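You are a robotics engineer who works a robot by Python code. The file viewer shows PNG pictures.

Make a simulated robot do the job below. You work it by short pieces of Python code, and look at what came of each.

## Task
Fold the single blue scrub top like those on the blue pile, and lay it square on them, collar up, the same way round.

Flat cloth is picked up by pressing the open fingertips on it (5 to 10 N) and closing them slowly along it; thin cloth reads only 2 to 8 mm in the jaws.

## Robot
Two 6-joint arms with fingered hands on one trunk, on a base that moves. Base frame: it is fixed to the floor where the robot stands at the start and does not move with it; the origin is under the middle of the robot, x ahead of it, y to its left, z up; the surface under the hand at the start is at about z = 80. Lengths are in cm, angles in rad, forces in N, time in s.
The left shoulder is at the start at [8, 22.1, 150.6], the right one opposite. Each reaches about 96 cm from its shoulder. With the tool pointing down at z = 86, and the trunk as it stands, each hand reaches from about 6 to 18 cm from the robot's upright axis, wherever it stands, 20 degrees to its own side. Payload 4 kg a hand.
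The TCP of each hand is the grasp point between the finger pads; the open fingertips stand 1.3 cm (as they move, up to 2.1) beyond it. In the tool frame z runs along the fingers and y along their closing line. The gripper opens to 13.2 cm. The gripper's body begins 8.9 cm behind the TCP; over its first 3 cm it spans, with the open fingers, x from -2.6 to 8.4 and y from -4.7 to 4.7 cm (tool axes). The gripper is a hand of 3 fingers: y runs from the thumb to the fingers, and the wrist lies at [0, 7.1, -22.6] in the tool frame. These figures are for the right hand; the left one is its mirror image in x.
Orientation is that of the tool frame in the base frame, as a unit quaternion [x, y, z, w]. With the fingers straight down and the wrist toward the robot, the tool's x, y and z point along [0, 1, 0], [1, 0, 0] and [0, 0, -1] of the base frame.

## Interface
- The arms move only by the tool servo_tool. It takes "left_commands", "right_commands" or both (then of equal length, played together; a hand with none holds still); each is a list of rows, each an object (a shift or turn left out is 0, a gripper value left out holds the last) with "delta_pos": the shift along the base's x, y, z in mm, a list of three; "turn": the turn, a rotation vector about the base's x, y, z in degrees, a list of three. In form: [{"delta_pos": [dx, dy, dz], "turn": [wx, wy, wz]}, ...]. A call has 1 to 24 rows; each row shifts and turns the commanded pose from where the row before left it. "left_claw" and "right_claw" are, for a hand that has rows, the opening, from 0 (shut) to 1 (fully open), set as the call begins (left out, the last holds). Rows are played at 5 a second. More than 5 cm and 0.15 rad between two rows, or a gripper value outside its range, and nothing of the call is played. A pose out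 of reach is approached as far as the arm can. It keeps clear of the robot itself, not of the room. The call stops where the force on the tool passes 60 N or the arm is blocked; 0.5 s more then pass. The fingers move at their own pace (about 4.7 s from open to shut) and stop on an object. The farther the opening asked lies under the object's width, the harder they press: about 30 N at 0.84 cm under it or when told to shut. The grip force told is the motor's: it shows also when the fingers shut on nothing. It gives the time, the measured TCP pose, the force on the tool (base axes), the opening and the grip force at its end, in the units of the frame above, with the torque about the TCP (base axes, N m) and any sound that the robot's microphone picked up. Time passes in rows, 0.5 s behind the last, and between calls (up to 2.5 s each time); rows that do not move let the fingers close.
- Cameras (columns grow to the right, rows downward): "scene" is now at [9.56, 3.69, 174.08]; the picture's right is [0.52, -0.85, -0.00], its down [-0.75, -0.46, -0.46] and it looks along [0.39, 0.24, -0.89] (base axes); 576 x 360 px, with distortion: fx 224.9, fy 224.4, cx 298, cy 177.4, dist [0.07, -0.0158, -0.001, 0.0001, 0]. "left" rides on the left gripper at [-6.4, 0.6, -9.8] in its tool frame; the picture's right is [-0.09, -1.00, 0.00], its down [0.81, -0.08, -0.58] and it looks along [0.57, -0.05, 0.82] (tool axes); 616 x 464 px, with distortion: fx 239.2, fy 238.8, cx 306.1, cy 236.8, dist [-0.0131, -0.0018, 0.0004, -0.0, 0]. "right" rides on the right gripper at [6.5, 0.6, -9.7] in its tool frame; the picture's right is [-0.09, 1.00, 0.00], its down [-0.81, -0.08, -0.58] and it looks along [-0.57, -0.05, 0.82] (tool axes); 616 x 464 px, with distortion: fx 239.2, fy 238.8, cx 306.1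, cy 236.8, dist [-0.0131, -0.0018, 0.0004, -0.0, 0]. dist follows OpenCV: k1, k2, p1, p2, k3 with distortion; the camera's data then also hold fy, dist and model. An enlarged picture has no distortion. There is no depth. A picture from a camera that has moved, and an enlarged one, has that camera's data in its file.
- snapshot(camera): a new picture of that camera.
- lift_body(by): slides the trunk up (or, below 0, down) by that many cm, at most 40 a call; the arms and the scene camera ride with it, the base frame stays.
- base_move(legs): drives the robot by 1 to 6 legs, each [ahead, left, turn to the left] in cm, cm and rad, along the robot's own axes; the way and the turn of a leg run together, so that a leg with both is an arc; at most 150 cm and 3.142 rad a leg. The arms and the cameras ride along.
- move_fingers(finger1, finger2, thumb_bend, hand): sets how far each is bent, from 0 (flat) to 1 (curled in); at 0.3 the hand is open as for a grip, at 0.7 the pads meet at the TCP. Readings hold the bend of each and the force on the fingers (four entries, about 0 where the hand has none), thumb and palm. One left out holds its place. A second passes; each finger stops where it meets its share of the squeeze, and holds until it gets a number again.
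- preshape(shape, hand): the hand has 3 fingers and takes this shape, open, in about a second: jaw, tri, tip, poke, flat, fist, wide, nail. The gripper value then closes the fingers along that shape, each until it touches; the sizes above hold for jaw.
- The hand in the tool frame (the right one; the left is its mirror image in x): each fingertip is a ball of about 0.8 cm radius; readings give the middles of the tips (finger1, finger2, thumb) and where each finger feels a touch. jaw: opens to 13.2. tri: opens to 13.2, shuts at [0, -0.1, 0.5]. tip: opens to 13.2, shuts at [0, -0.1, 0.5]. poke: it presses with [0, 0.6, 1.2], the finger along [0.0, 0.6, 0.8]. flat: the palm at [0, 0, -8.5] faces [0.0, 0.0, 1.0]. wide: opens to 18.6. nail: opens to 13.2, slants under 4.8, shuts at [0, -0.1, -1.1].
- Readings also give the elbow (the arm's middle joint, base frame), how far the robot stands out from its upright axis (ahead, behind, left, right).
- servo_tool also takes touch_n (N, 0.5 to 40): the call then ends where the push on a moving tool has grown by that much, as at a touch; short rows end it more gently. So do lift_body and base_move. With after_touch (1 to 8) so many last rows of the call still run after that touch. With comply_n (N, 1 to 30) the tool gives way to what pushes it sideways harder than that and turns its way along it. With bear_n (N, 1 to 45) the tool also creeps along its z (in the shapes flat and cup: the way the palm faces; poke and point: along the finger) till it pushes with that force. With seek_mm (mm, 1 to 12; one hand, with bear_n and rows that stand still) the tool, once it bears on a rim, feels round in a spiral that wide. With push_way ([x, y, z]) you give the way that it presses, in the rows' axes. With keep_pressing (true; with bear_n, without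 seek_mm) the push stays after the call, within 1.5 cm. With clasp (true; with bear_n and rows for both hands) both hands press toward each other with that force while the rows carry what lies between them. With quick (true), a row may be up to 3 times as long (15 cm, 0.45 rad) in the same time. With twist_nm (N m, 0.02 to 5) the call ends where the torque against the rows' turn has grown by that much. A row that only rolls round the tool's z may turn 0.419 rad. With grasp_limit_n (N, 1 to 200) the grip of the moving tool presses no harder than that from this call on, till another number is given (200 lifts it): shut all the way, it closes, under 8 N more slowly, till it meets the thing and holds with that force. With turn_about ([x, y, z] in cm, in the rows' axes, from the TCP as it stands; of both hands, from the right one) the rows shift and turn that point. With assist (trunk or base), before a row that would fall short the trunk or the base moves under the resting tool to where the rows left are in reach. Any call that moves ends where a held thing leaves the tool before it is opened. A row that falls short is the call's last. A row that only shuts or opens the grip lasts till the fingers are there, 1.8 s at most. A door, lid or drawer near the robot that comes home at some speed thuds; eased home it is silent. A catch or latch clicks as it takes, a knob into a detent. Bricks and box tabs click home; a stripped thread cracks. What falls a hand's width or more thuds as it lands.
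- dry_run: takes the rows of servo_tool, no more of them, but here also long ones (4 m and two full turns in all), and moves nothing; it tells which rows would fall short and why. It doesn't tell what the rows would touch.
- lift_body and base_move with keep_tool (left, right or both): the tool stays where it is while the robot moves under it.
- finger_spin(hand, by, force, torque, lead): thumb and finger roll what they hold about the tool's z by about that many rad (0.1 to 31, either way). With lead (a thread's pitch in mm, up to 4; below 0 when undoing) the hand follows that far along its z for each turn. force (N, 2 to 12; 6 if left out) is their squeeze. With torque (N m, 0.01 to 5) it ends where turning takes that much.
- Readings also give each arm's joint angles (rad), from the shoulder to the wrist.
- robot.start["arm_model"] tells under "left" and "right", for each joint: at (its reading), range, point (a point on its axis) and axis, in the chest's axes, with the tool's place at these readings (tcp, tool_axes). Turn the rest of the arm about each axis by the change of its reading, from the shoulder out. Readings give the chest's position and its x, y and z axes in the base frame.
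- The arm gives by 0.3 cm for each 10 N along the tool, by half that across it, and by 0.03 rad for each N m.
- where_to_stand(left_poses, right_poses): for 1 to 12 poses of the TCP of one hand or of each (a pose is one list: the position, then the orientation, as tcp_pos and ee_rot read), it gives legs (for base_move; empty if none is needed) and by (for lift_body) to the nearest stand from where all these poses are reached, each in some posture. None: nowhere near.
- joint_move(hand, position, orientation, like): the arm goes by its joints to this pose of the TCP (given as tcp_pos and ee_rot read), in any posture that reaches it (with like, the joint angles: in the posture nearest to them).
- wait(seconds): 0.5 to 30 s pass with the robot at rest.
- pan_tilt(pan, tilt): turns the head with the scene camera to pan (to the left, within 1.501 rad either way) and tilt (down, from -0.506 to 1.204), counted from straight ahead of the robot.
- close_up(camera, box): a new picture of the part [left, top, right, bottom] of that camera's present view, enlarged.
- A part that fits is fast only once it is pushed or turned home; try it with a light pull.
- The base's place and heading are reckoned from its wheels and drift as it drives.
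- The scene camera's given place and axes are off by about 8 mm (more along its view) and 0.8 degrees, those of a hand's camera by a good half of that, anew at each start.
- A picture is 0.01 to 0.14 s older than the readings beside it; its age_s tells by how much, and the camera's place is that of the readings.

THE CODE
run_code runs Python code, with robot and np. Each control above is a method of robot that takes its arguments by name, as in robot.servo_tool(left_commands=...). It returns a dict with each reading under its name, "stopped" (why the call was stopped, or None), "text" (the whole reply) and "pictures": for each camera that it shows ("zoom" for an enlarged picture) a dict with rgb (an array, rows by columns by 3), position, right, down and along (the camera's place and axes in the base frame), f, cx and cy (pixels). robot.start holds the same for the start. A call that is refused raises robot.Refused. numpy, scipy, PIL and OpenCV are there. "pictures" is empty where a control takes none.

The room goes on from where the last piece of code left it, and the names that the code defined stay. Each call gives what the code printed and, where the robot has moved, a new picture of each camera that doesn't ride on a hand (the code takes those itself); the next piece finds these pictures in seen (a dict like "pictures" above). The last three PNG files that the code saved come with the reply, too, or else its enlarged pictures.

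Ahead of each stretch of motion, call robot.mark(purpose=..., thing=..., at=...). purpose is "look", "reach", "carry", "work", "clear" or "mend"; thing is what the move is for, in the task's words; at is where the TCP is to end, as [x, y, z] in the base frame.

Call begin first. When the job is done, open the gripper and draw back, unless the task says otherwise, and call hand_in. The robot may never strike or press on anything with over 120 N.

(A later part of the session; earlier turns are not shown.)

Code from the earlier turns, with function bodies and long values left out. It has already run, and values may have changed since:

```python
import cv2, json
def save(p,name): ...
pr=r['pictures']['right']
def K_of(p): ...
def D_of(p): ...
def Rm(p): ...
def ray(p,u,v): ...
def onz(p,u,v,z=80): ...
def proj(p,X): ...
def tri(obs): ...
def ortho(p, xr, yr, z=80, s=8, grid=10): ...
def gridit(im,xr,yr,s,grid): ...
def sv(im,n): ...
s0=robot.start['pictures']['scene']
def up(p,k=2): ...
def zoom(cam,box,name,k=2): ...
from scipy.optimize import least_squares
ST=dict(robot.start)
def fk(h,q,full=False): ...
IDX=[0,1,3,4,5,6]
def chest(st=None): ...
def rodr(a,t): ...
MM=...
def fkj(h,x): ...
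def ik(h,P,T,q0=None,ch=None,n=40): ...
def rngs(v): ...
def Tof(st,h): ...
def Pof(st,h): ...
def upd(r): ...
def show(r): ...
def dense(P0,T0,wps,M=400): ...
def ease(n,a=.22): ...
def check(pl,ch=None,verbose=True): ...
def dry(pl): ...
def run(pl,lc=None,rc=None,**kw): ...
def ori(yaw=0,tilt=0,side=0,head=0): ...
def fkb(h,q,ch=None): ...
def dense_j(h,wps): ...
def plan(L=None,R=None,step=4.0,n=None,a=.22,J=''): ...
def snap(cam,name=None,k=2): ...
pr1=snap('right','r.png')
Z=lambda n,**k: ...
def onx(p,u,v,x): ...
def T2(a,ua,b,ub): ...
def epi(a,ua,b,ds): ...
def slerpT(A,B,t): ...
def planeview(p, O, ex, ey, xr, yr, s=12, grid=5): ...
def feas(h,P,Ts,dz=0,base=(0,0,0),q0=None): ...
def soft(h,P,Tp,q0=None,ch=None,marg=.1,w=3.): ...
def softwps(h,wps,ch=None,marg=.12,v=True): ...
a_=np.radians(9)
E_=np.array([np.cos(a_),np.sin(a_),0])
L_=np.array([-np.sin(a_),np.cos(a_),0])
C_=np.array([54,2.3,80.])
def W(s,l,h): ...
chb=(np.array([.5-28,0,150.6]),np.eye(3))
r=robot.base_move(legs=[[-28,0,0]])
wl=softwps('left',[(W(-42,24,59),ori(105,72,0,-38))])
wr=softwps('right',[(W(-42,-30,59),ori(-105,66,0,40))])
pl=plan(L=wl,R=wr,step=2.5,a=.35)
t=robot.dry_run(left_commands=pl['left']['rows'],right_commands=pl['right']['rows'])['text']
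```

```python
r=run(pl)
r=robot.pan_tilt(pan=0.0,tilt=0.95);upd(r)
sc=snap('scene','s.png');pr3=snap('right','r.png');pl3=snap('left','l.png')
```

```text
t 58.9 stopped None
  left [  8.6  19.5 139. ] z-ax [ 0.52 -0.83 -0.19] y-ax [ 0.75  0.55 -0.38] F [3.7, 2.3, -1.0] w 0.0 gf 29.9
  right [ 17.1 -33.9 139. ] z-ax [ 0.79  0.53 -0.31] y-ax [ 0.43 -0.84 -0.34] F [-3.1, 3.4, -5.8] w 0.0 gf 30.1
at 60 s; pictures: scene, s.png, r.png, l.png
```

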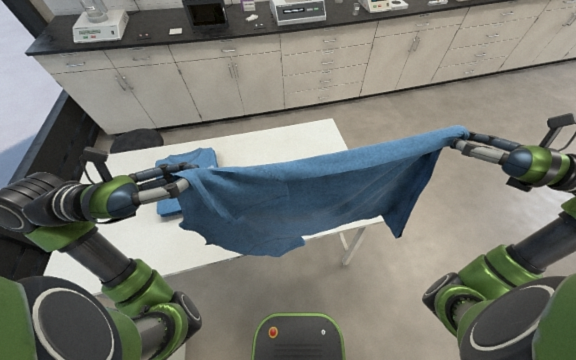

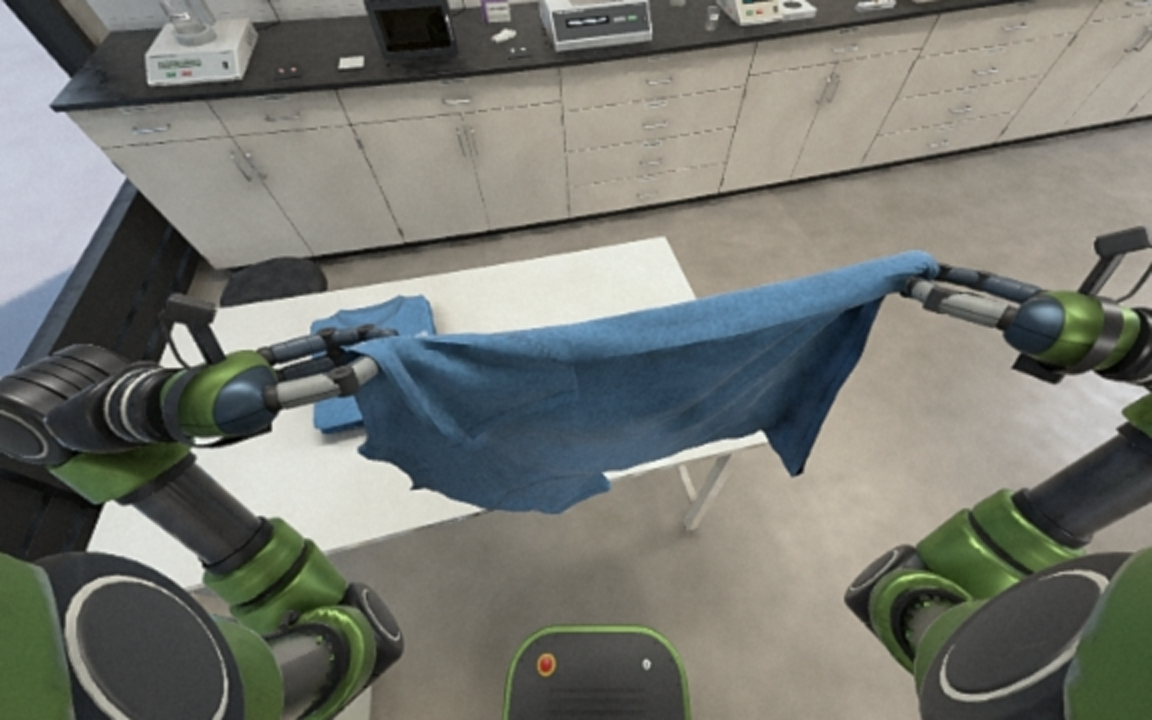

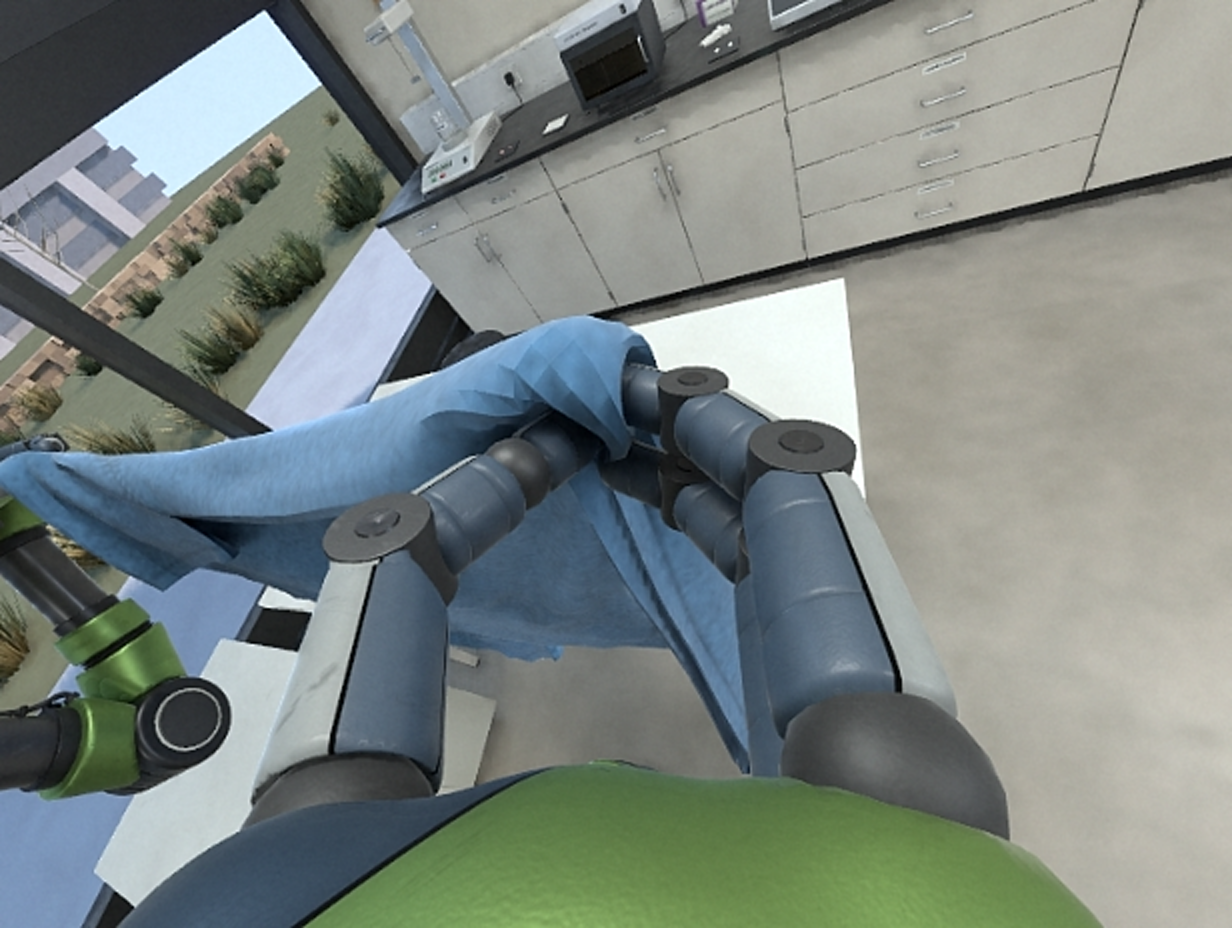

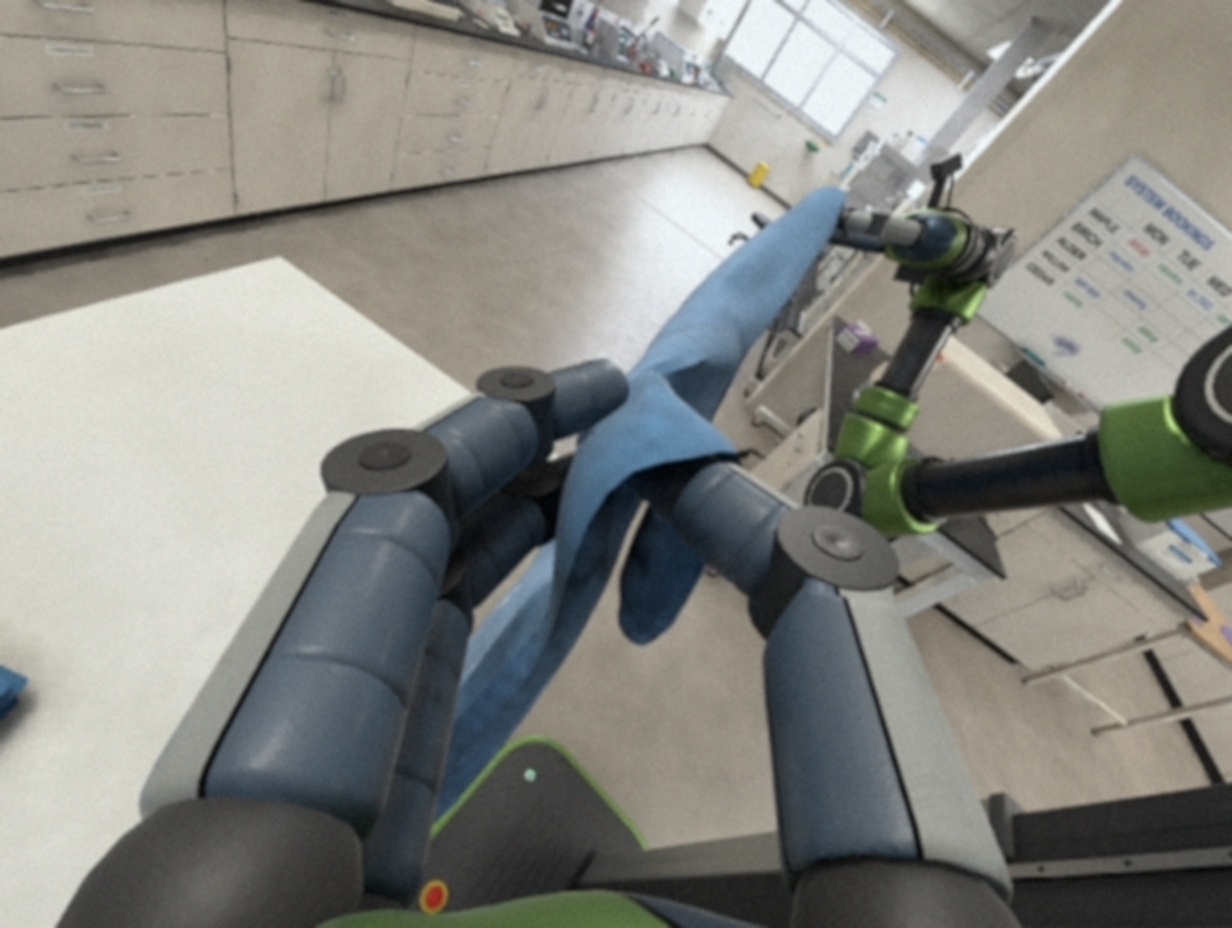

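```python
wl=softwps('left',[(W(-41.5,24,49),ori(100,70,0,-38)),(W(-36,24,39),ori(95,62,0,-38)),(W(-27,24,30),ori(85,55,0,-42))])
wr=softwps('right',[(W(-41.5,-30.3,49),ori(-100,62,0,42)),(W(-36,-30.6,39),ori(-100,55,0,45)),(W(-27,-31,30),ori(-100,45,0,48))])
pl=plan(L=wl,R=wr,step=2.5);qs=check(pl)
t=robot.dry_run(left_commands=pl['left']['rows'],right_commands=pl['right']['rows'])['text'];print(t[:300])
print([fkb('left',q)[2][2].round(0) for q in qs['left'][::3]])
sc_back=sc;pr_back=pr3
print(onz(sc,372/2,690/2,0),onz(sc,690/2,528/2,0))
sv(ortho(pr3,(-80,60),(-20,140),z=0,s=4,grid=20),'o1.png')
```

```text
left [  9.3  19.5 129. ] perr 0.0 dev 23 [ 0.82 -0.37  0.    2.45  2.04 -1.89  1.05] z [ 0.81 -0.59 -0.08] y [ 0.5   0.75 -0.44]
left [ 14.7  20.4 119. ] perr 0.0 dev 13 [ 0.62 -0.32  0.    2.41  1.43 -1.89  0.81] z [ 0.83 -0.39 -0.41] y [ 0.39  0.92 -0.07]
left [ 23.6  21.8 110. ] perr 0.0 dev 14 [ 0.46 -0.09  0.    2.04  1.16 -1.89  0.51] z [ 0.77 -0.41 -0.49] y [0.53 0.84 0.14]
right [ 17.8 -34.1 129. ] perr 0.0 dev 26 [ 0.92  0.05  0.    2.26  1.83 -1.89  1.22] z [ 0.88  0.37 -0.3 ] y [ 0.27 -0.91 -0.31]
right [ 23.2 -33.6 119. ] perr 0.0 dev 28 [ 0.76  0.02  0.    2.08  1.49 -1.89  0.91] z [ 0.85  0.3  -0.42] y [ 0.26 -0.95 -0.16]
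right [ 32.2 -32.5 110. ] perr 0.0 dev 22 [ 0.56  0.22  0.    1.7   1.2  -1.89  0.73] z [ 0.73  0.32 -0.6 ] y [ 0.37 -0.93 -0.04]
left rows 17 bad [] maxdq 0.14 qend [ 0.46 -0.09  0.    2.04  1.16 -1.89  0.51]
right rows 17 bad [] maxdq 0.09 qend [ 0.56  0.22  0.    1.7   1.2  -1.89  0.73]
every row is in reach
left fingertips at the last pose, as now bent (base frame): [[24.7, 21.4, 110.8], [23.7, 22.1, 108.8], [23.7, 21.2, 109.8]]
right fingertips at the last pose, as now bent (base frame): [[33.4, -32.6, 110.6], [32.0, -33.1, 108.7], [32.1, -31.5, 109.8]]
[array([-14.,  28., 114.]), array([-19.,  23., 113.]), array([-27.,  15., 114.]), array([-27.,  16., 114.]), array([-26.,  18., 114.]), array([-22.,  21., 113.])]
[-17.20884106  68.02405363   0.        ] [ 28.70826622 -35.01853332   0.        ]
at 60 s; pictures: scene, o1.png
```

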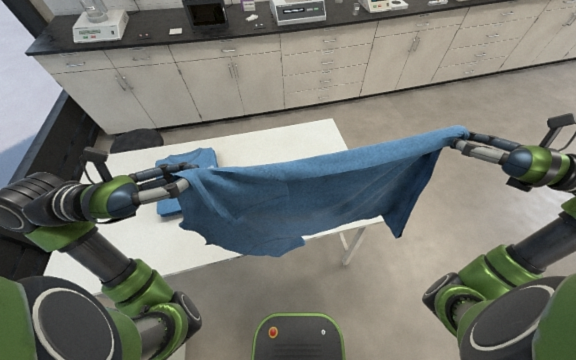

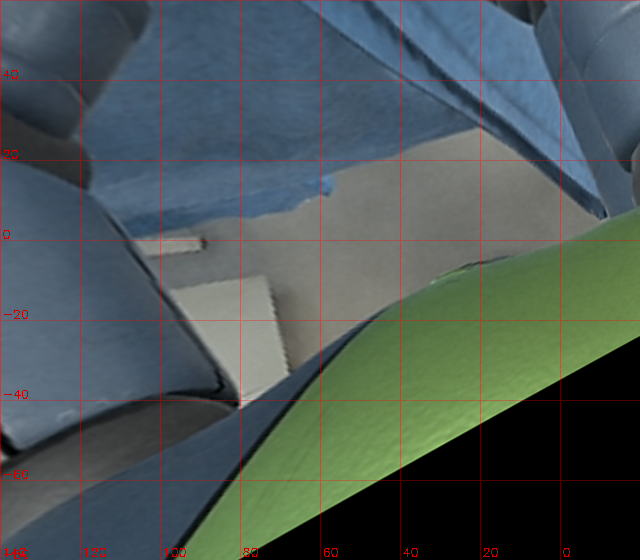

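```python
r=run(pl)
sc=snap('scene');zs=zoom('scene',[150,110,430,290],'z1.png')
```

```text
t 64.5 stopped None
  left [ 23.5  21.7 110. ] z-ax [ 0.77 -0.41 -0.49] y-ax [0.53 0.84 0.13] F [1.5, 1.7, -0.2] w 0.0 gf 29.8
  right [ 32.1 -32.6 110. ] z-ax [ 0.73  0.32 -0.6 ] y-ax [ 0.37 -0.93 -0.05] F [-3.4, 2.4, -3.6] w 0.0 gf 30.0
at 65 s; pictures: scene, z1.png
```

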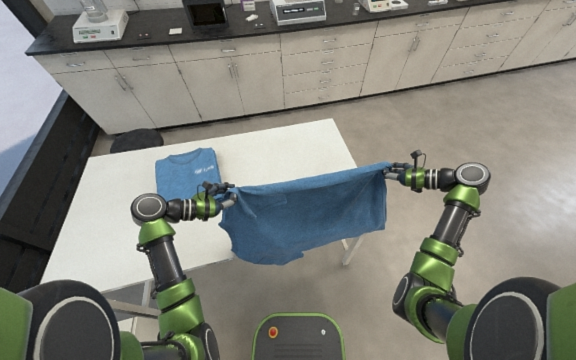

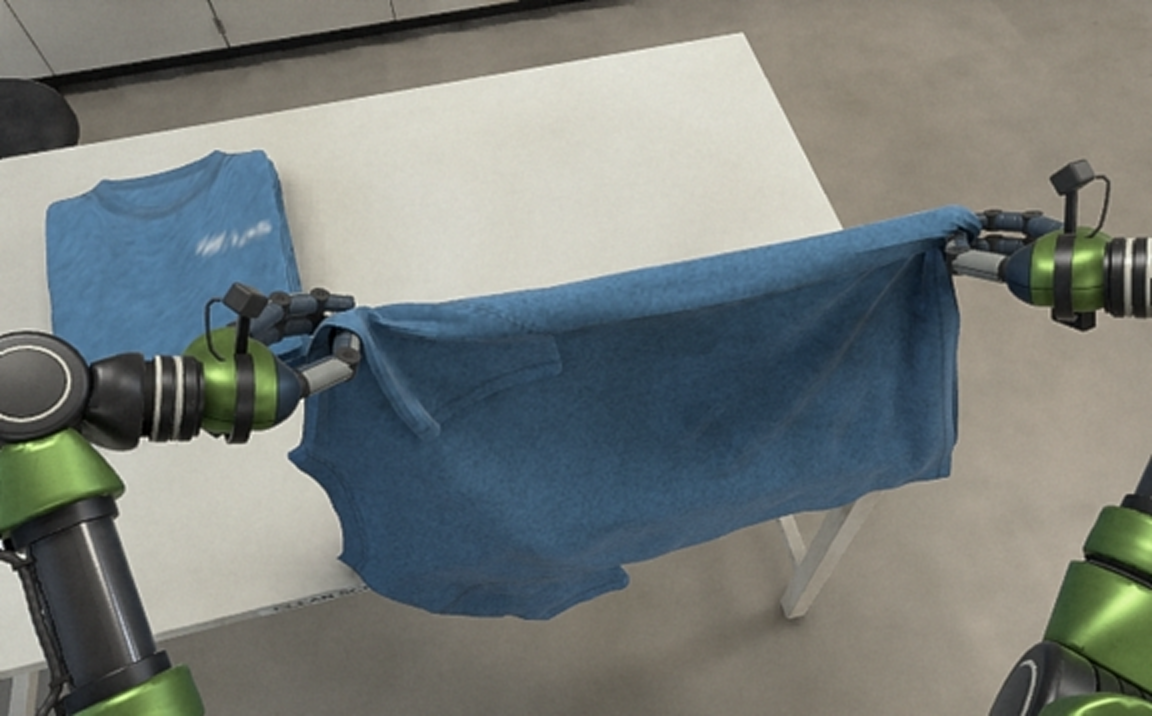

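```python
r=robot.base_move(legs=[[28,0,0]]);show(r);print(r['robot x, y, heading'],r['chest position'])
sc=snap('scene','s.png');zs=zoom('scene',[130,130,440,360],'z1.png')
sv(ortho(zs,(5,90),(-45,60),z=80.5,s=10,grid=5),'o1.png')
```

```text
t 67.8 stopped None
  left [ 51.8  21.4 110. ] z-ax [ 0.77 -0.41 -0.49] y-ax [0.53 0.84 0.13] F [1.6, 1.8, -0.5] w 0.0 gf 30.0
  right [ 60.  -32.9 109.9] z-ax [ 0.73  0.32 -0.6 ] y-ax [ 0.36 -0.93 -0.05] F [-3.2, 2.7, -3.9] w 0.0 gf 29.9
[-0.15, -0.03, -0.004] [0.39, -0.03, 150.62]
at 69 s; pictures: scene, s.png, z1.png, o1.png
```

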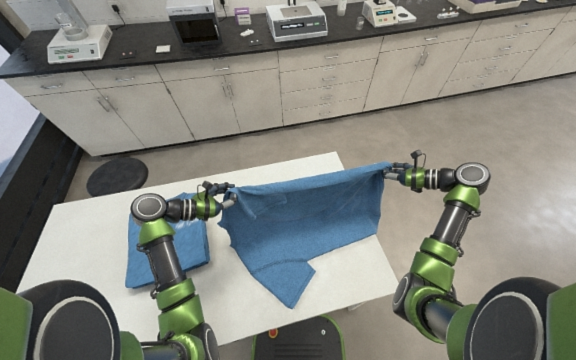

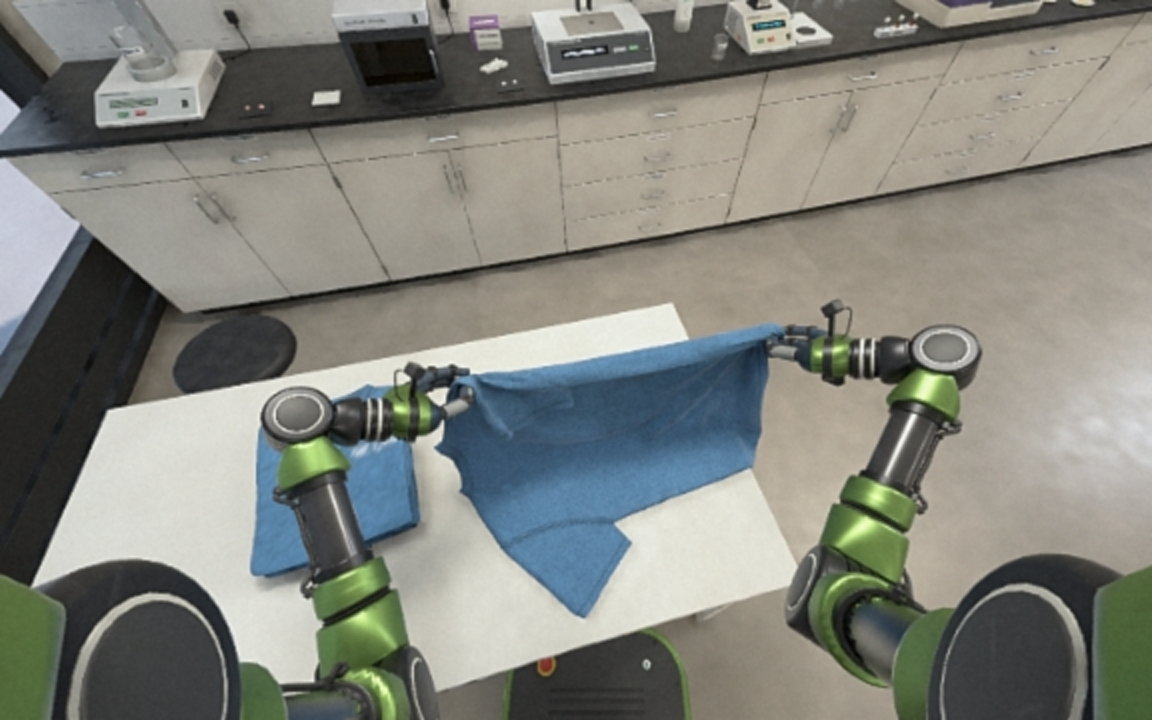

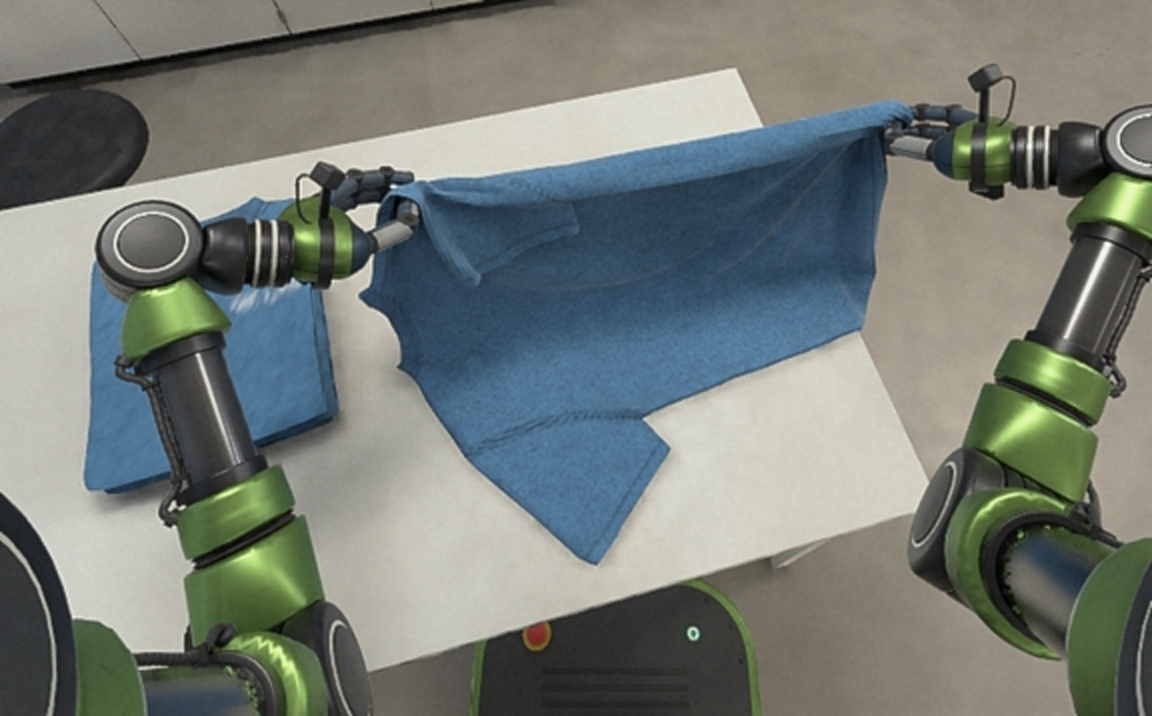

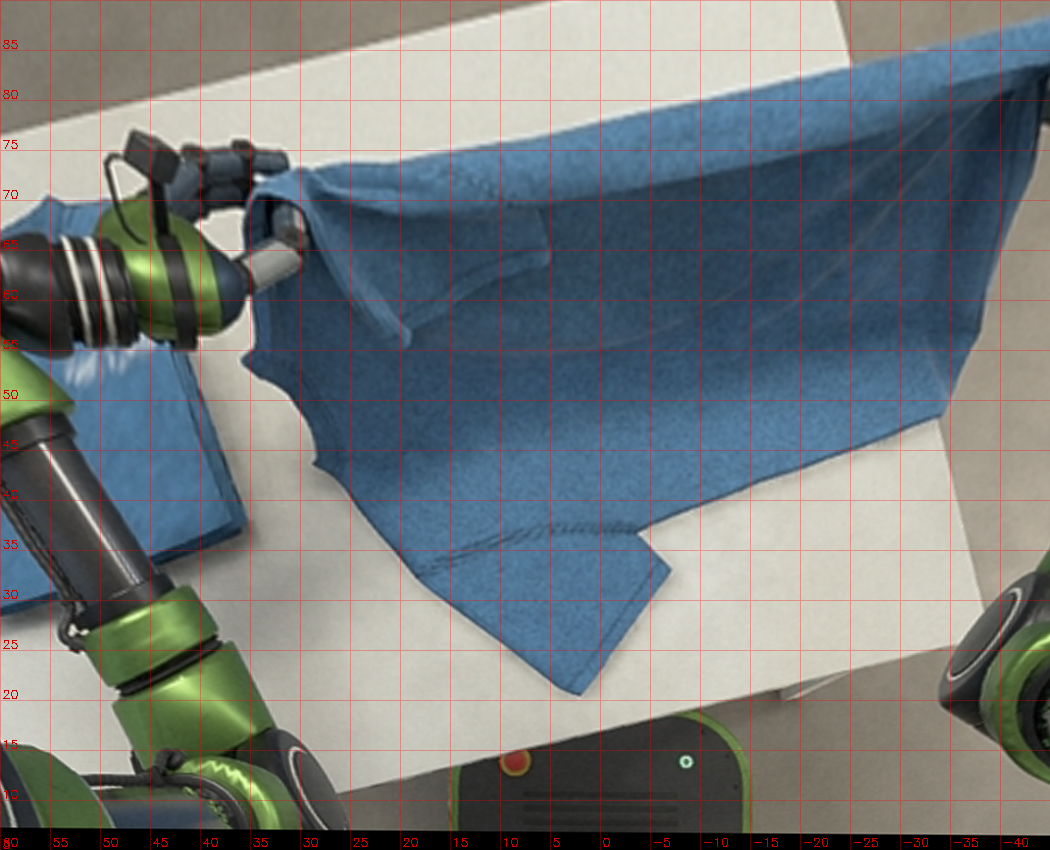

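```python
pr3=snap('right','r.png');pl3=snap('left','l.png');zh=zoom('scene',[320,150,420,260],'z1.png')
print(ST['time'],Pof(ST,'left'),Pof(ST,'right'))
```

```text
67.8 [ 51.75  21.45 109.98] [ 59.98 -32.91 109.91]
at 69 s; pictures: r.png, l.png, z1.png
```

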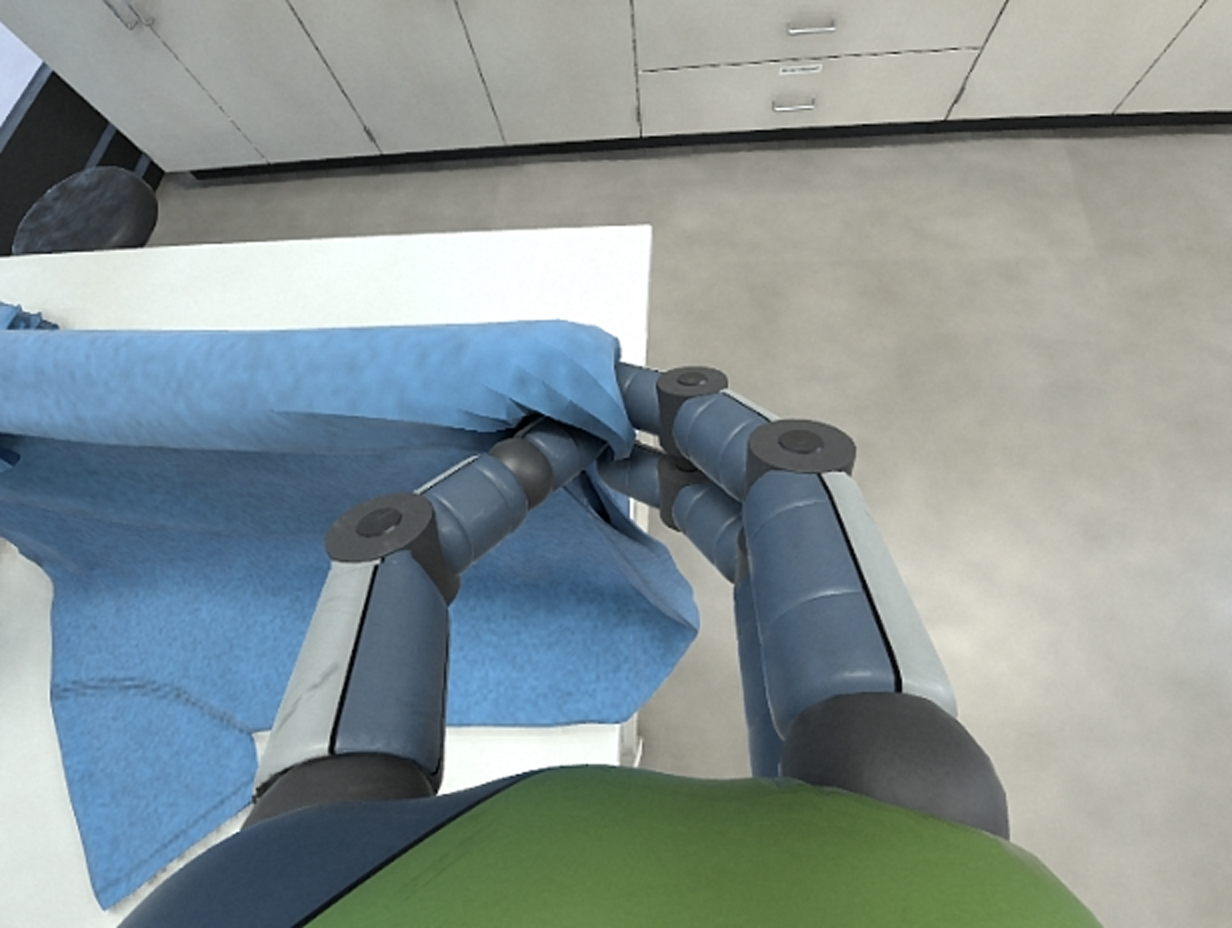

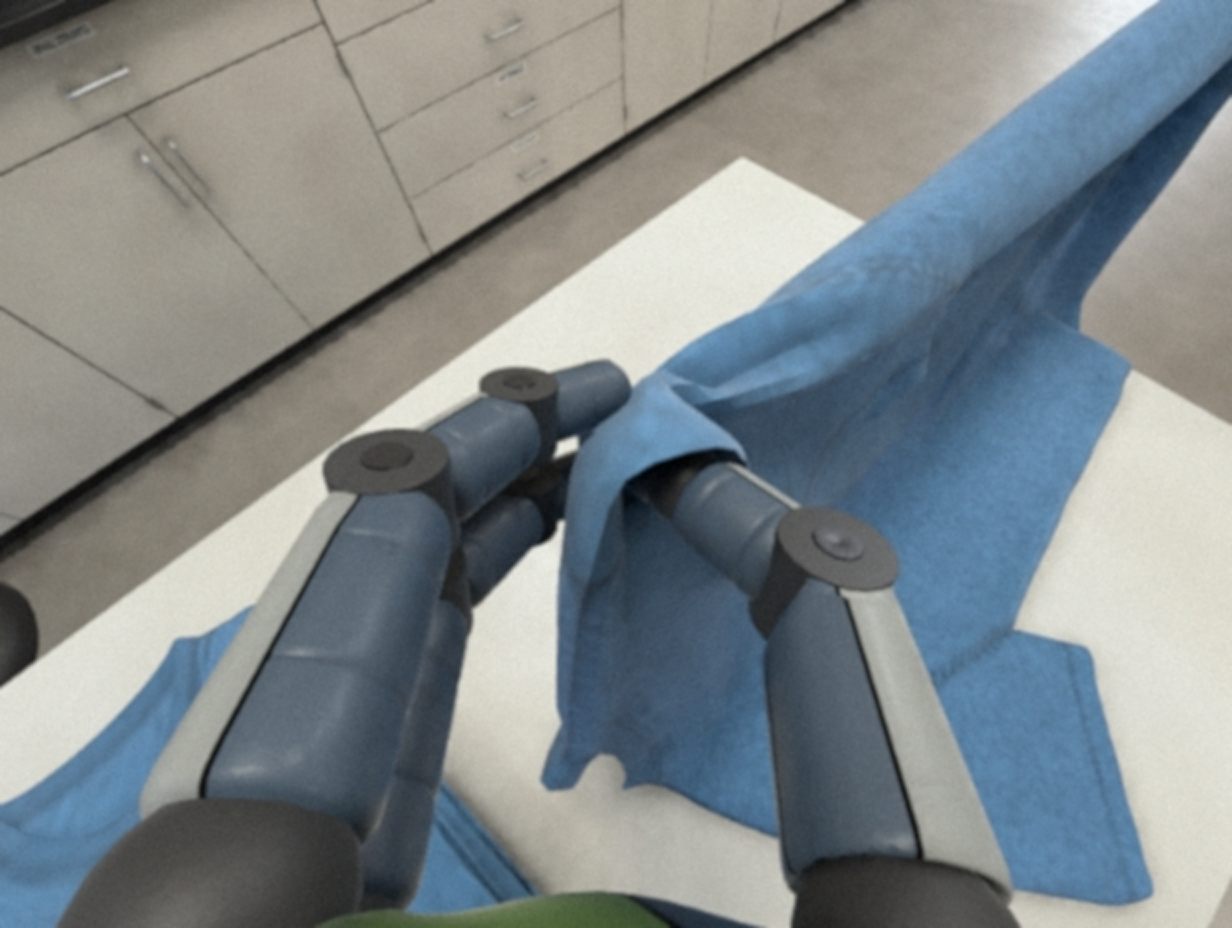

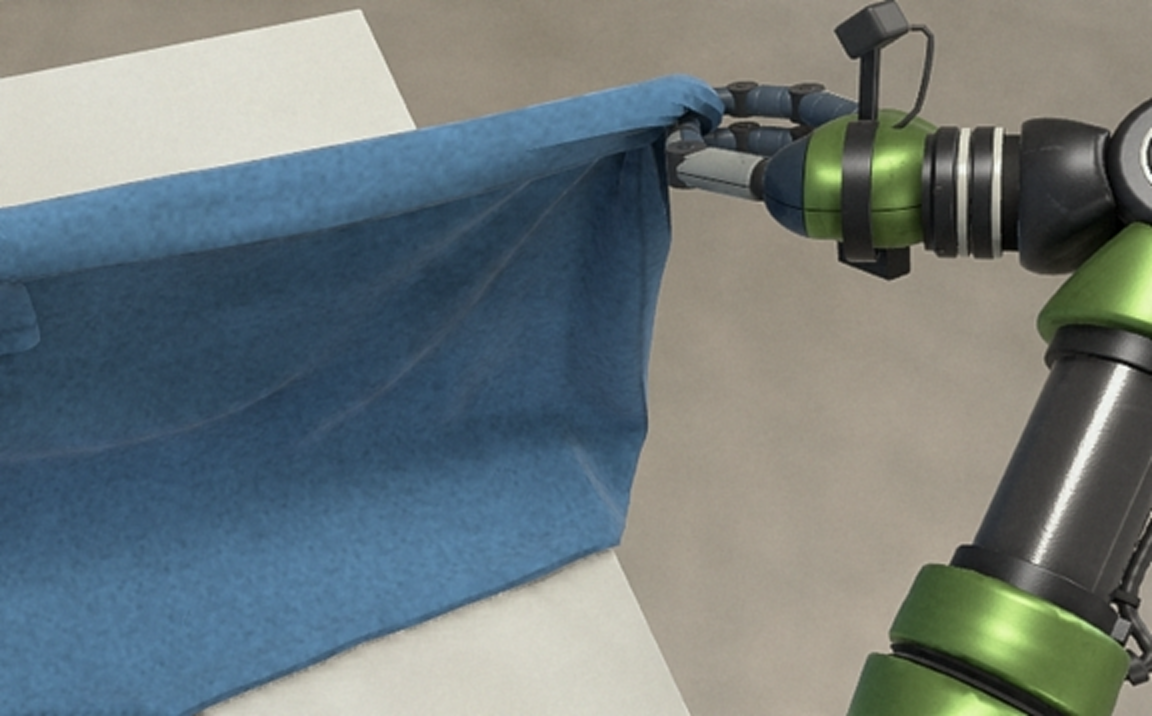

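```python
zr=zoom('right',[260,230,400,390],'z1.png')
sv(ortho(pr3,(10,75),(-50,40),z=80.5,s=11,grid=5),'o1.png')
sv(ortho(pl3,(10,75),(-50,40),z=80.5,s=11,grid=5),'o2.png')
print('armpit',T2(zs,(645,417),pr3,(255,733)),T2(zs,(645,417),pl3,(1015,630)))
print('sleeve tip',T2(zs,(596,565),pr3,(105,910)),T2(zs,(596,565),pl3,(1150,898)))
print('hem',T2(zs,(862,330),pr3,(625,722)),T2(zs,(862,330),pl3,(1131,370)))
print('collar near',T2(zs,(398,369),pl3,(625,787)),'far',T2(zs,(360,296),pl3,(545,785)))
print('table corner',T2(zs,(737,69),pr3,(651,225)),T2(zs,(737,69),pl3,(742,158)))
```

```text
armpit (array([37. , -4.1, 79.8]), 0.12) (array([36.3, -4. , 81.2]), 0.26)
sleeve tip (array([20.5,  2.1, 79.6]), 0.2) (array([20.3,  1.9, 81.2]), 0.09)
hem (array([ 48.4, -34.1,  80.3]), 0.37) (array([ 47.5, -34. ,  80.8]), 0.46)
collar near (array([42.4, 27.4, 83. ]), 0.25) far (array([45.8, 28.7, 98.1]), 0.16)
table corner (array([ 95.3, -22.2,  80.7]), 0.43) (array([ 95.5, -22.2,  80.8]), 0.18)
at 69 s; pictures: z1.png, o1.png, o2.png
```

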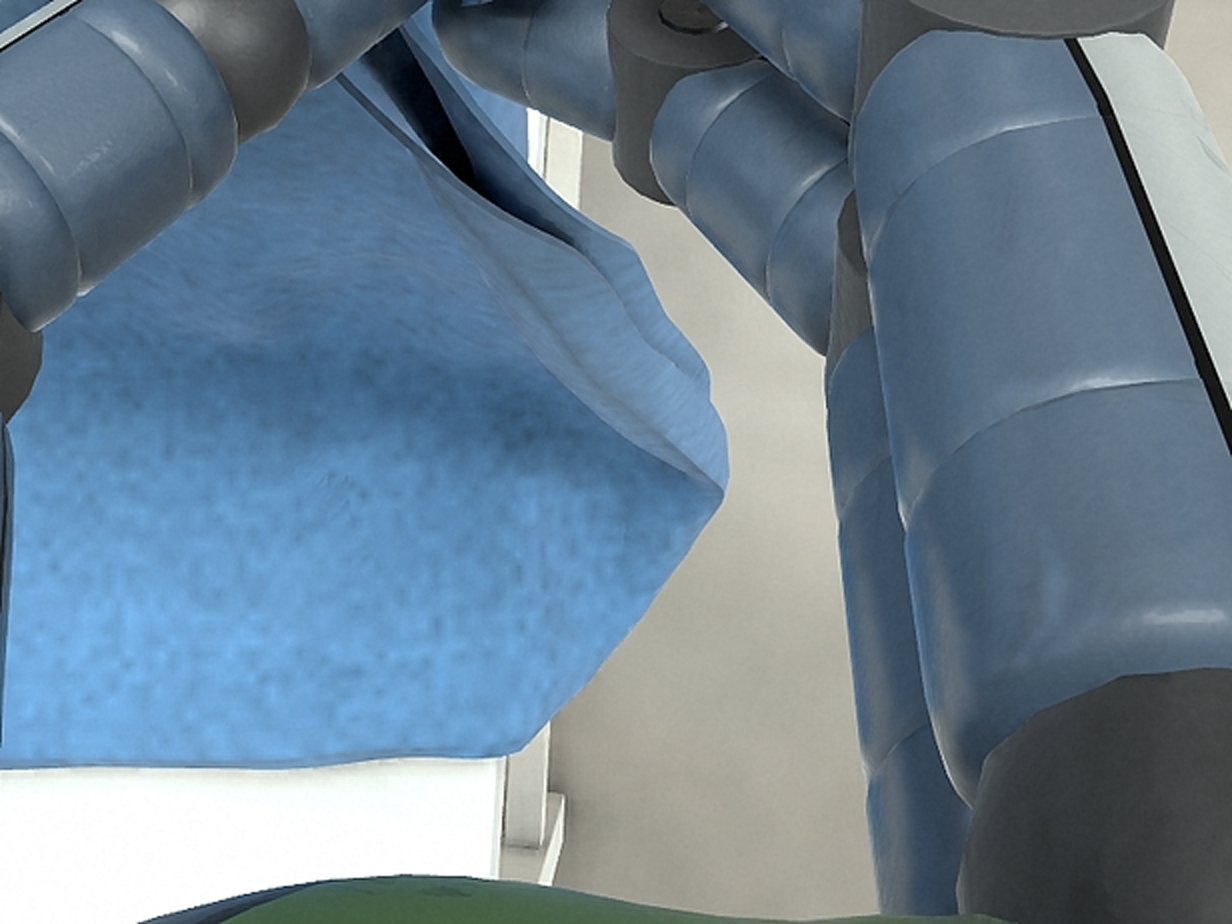

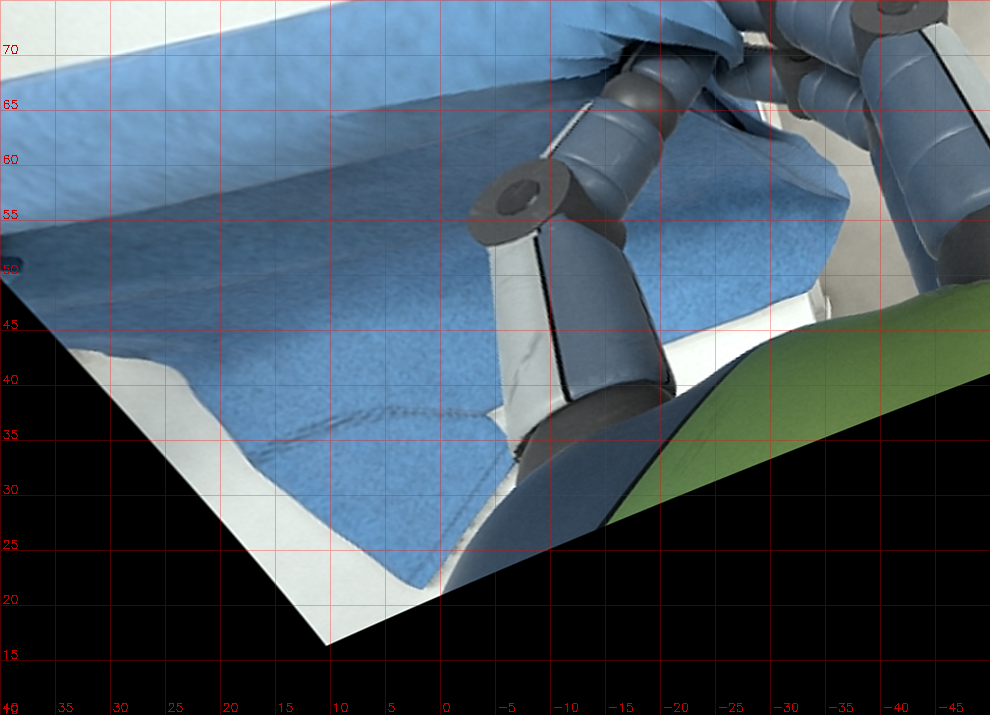

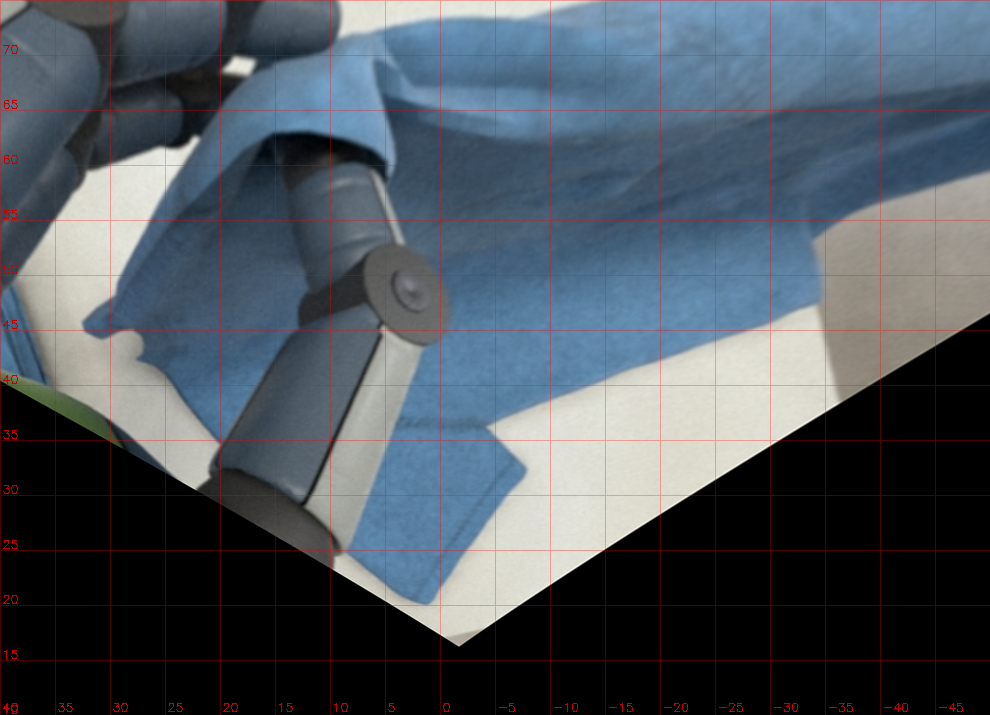

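```python
def frame(a,C):
    global E_,L_,C_
    a=np.radians(a);E_=np.array([np.cos(a),np.sin(a),0]);L_=np.array([-np.sin(a),np.cos(a),0]);C_=np.array([C[0],C[1],80.])
PL,PR=Pof(ST,'left'),Pof(ST,'right')
dL=np.array([-2.5,8.0,1.0]);dR=np.array([-1.5,8.0,1.0])
wl=softwps('left',[(PL+dL,Tof(ST,'left'))],marg=.08);wr=softwps('right',[(PR+dR,Tof(ST,'right'))],marg=.08)
pl=plan(L=wl,R=wr,step=1.3);check(pl)
r=run(pl)
zs=zoom('scene',[130,130,440,360],'z1.png');pr3=snap('right','r.png')
sv(ortho(zs,(5,90),(-45,60),z=80.5,s=10,grid=5),'o1.png')
```

```text
left [ 49.2  29.4 111. ] perr 0.0 dev 9 [ 0.69 -0.13  0.    2.07  1.2  -1.93  0.42] z [ 0.85 -0.29 -0.43] y [0.39 0.9  0.17]
right [ 58.5 -24.9 110.9] perr 0.0 dev 0 [ 0.41  0.1   0.    1.89  1.17 -1.79  0.85] z [ 0.73  0.32 -0.6 ] y [ 0.36 -0.93 -0.05]
left rows 8 bad [] maxdq 0.04 qend [ 0.69 -0.13  0.    2.07  1.2  -1.93  0.42]
right rows 8 bad [] maxdq 0.03 qend [ 0.41  0.1   0.    1.89  1.17 -1.79  0.85]
t 71.9 stopped None
  left [ 49.1  29.4 111. ] z-ax [ 0.85 -0.29 -0.43] y-ax [0.4  0.9  0.17] F [2.2, 1.8, -1.0] w 0.0 gf 30.8
  right [ 58.4 -24.9 111. ] z-ax [ 0.73  0.32 -0.6 ] y-ax [ 0.36 -0.93 -0.05] F [-3.0, 2.6, -4.3] w 0.0 gf 30.5
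at 72 s; pictures: scene, z1.png, r.png, o1.png
```

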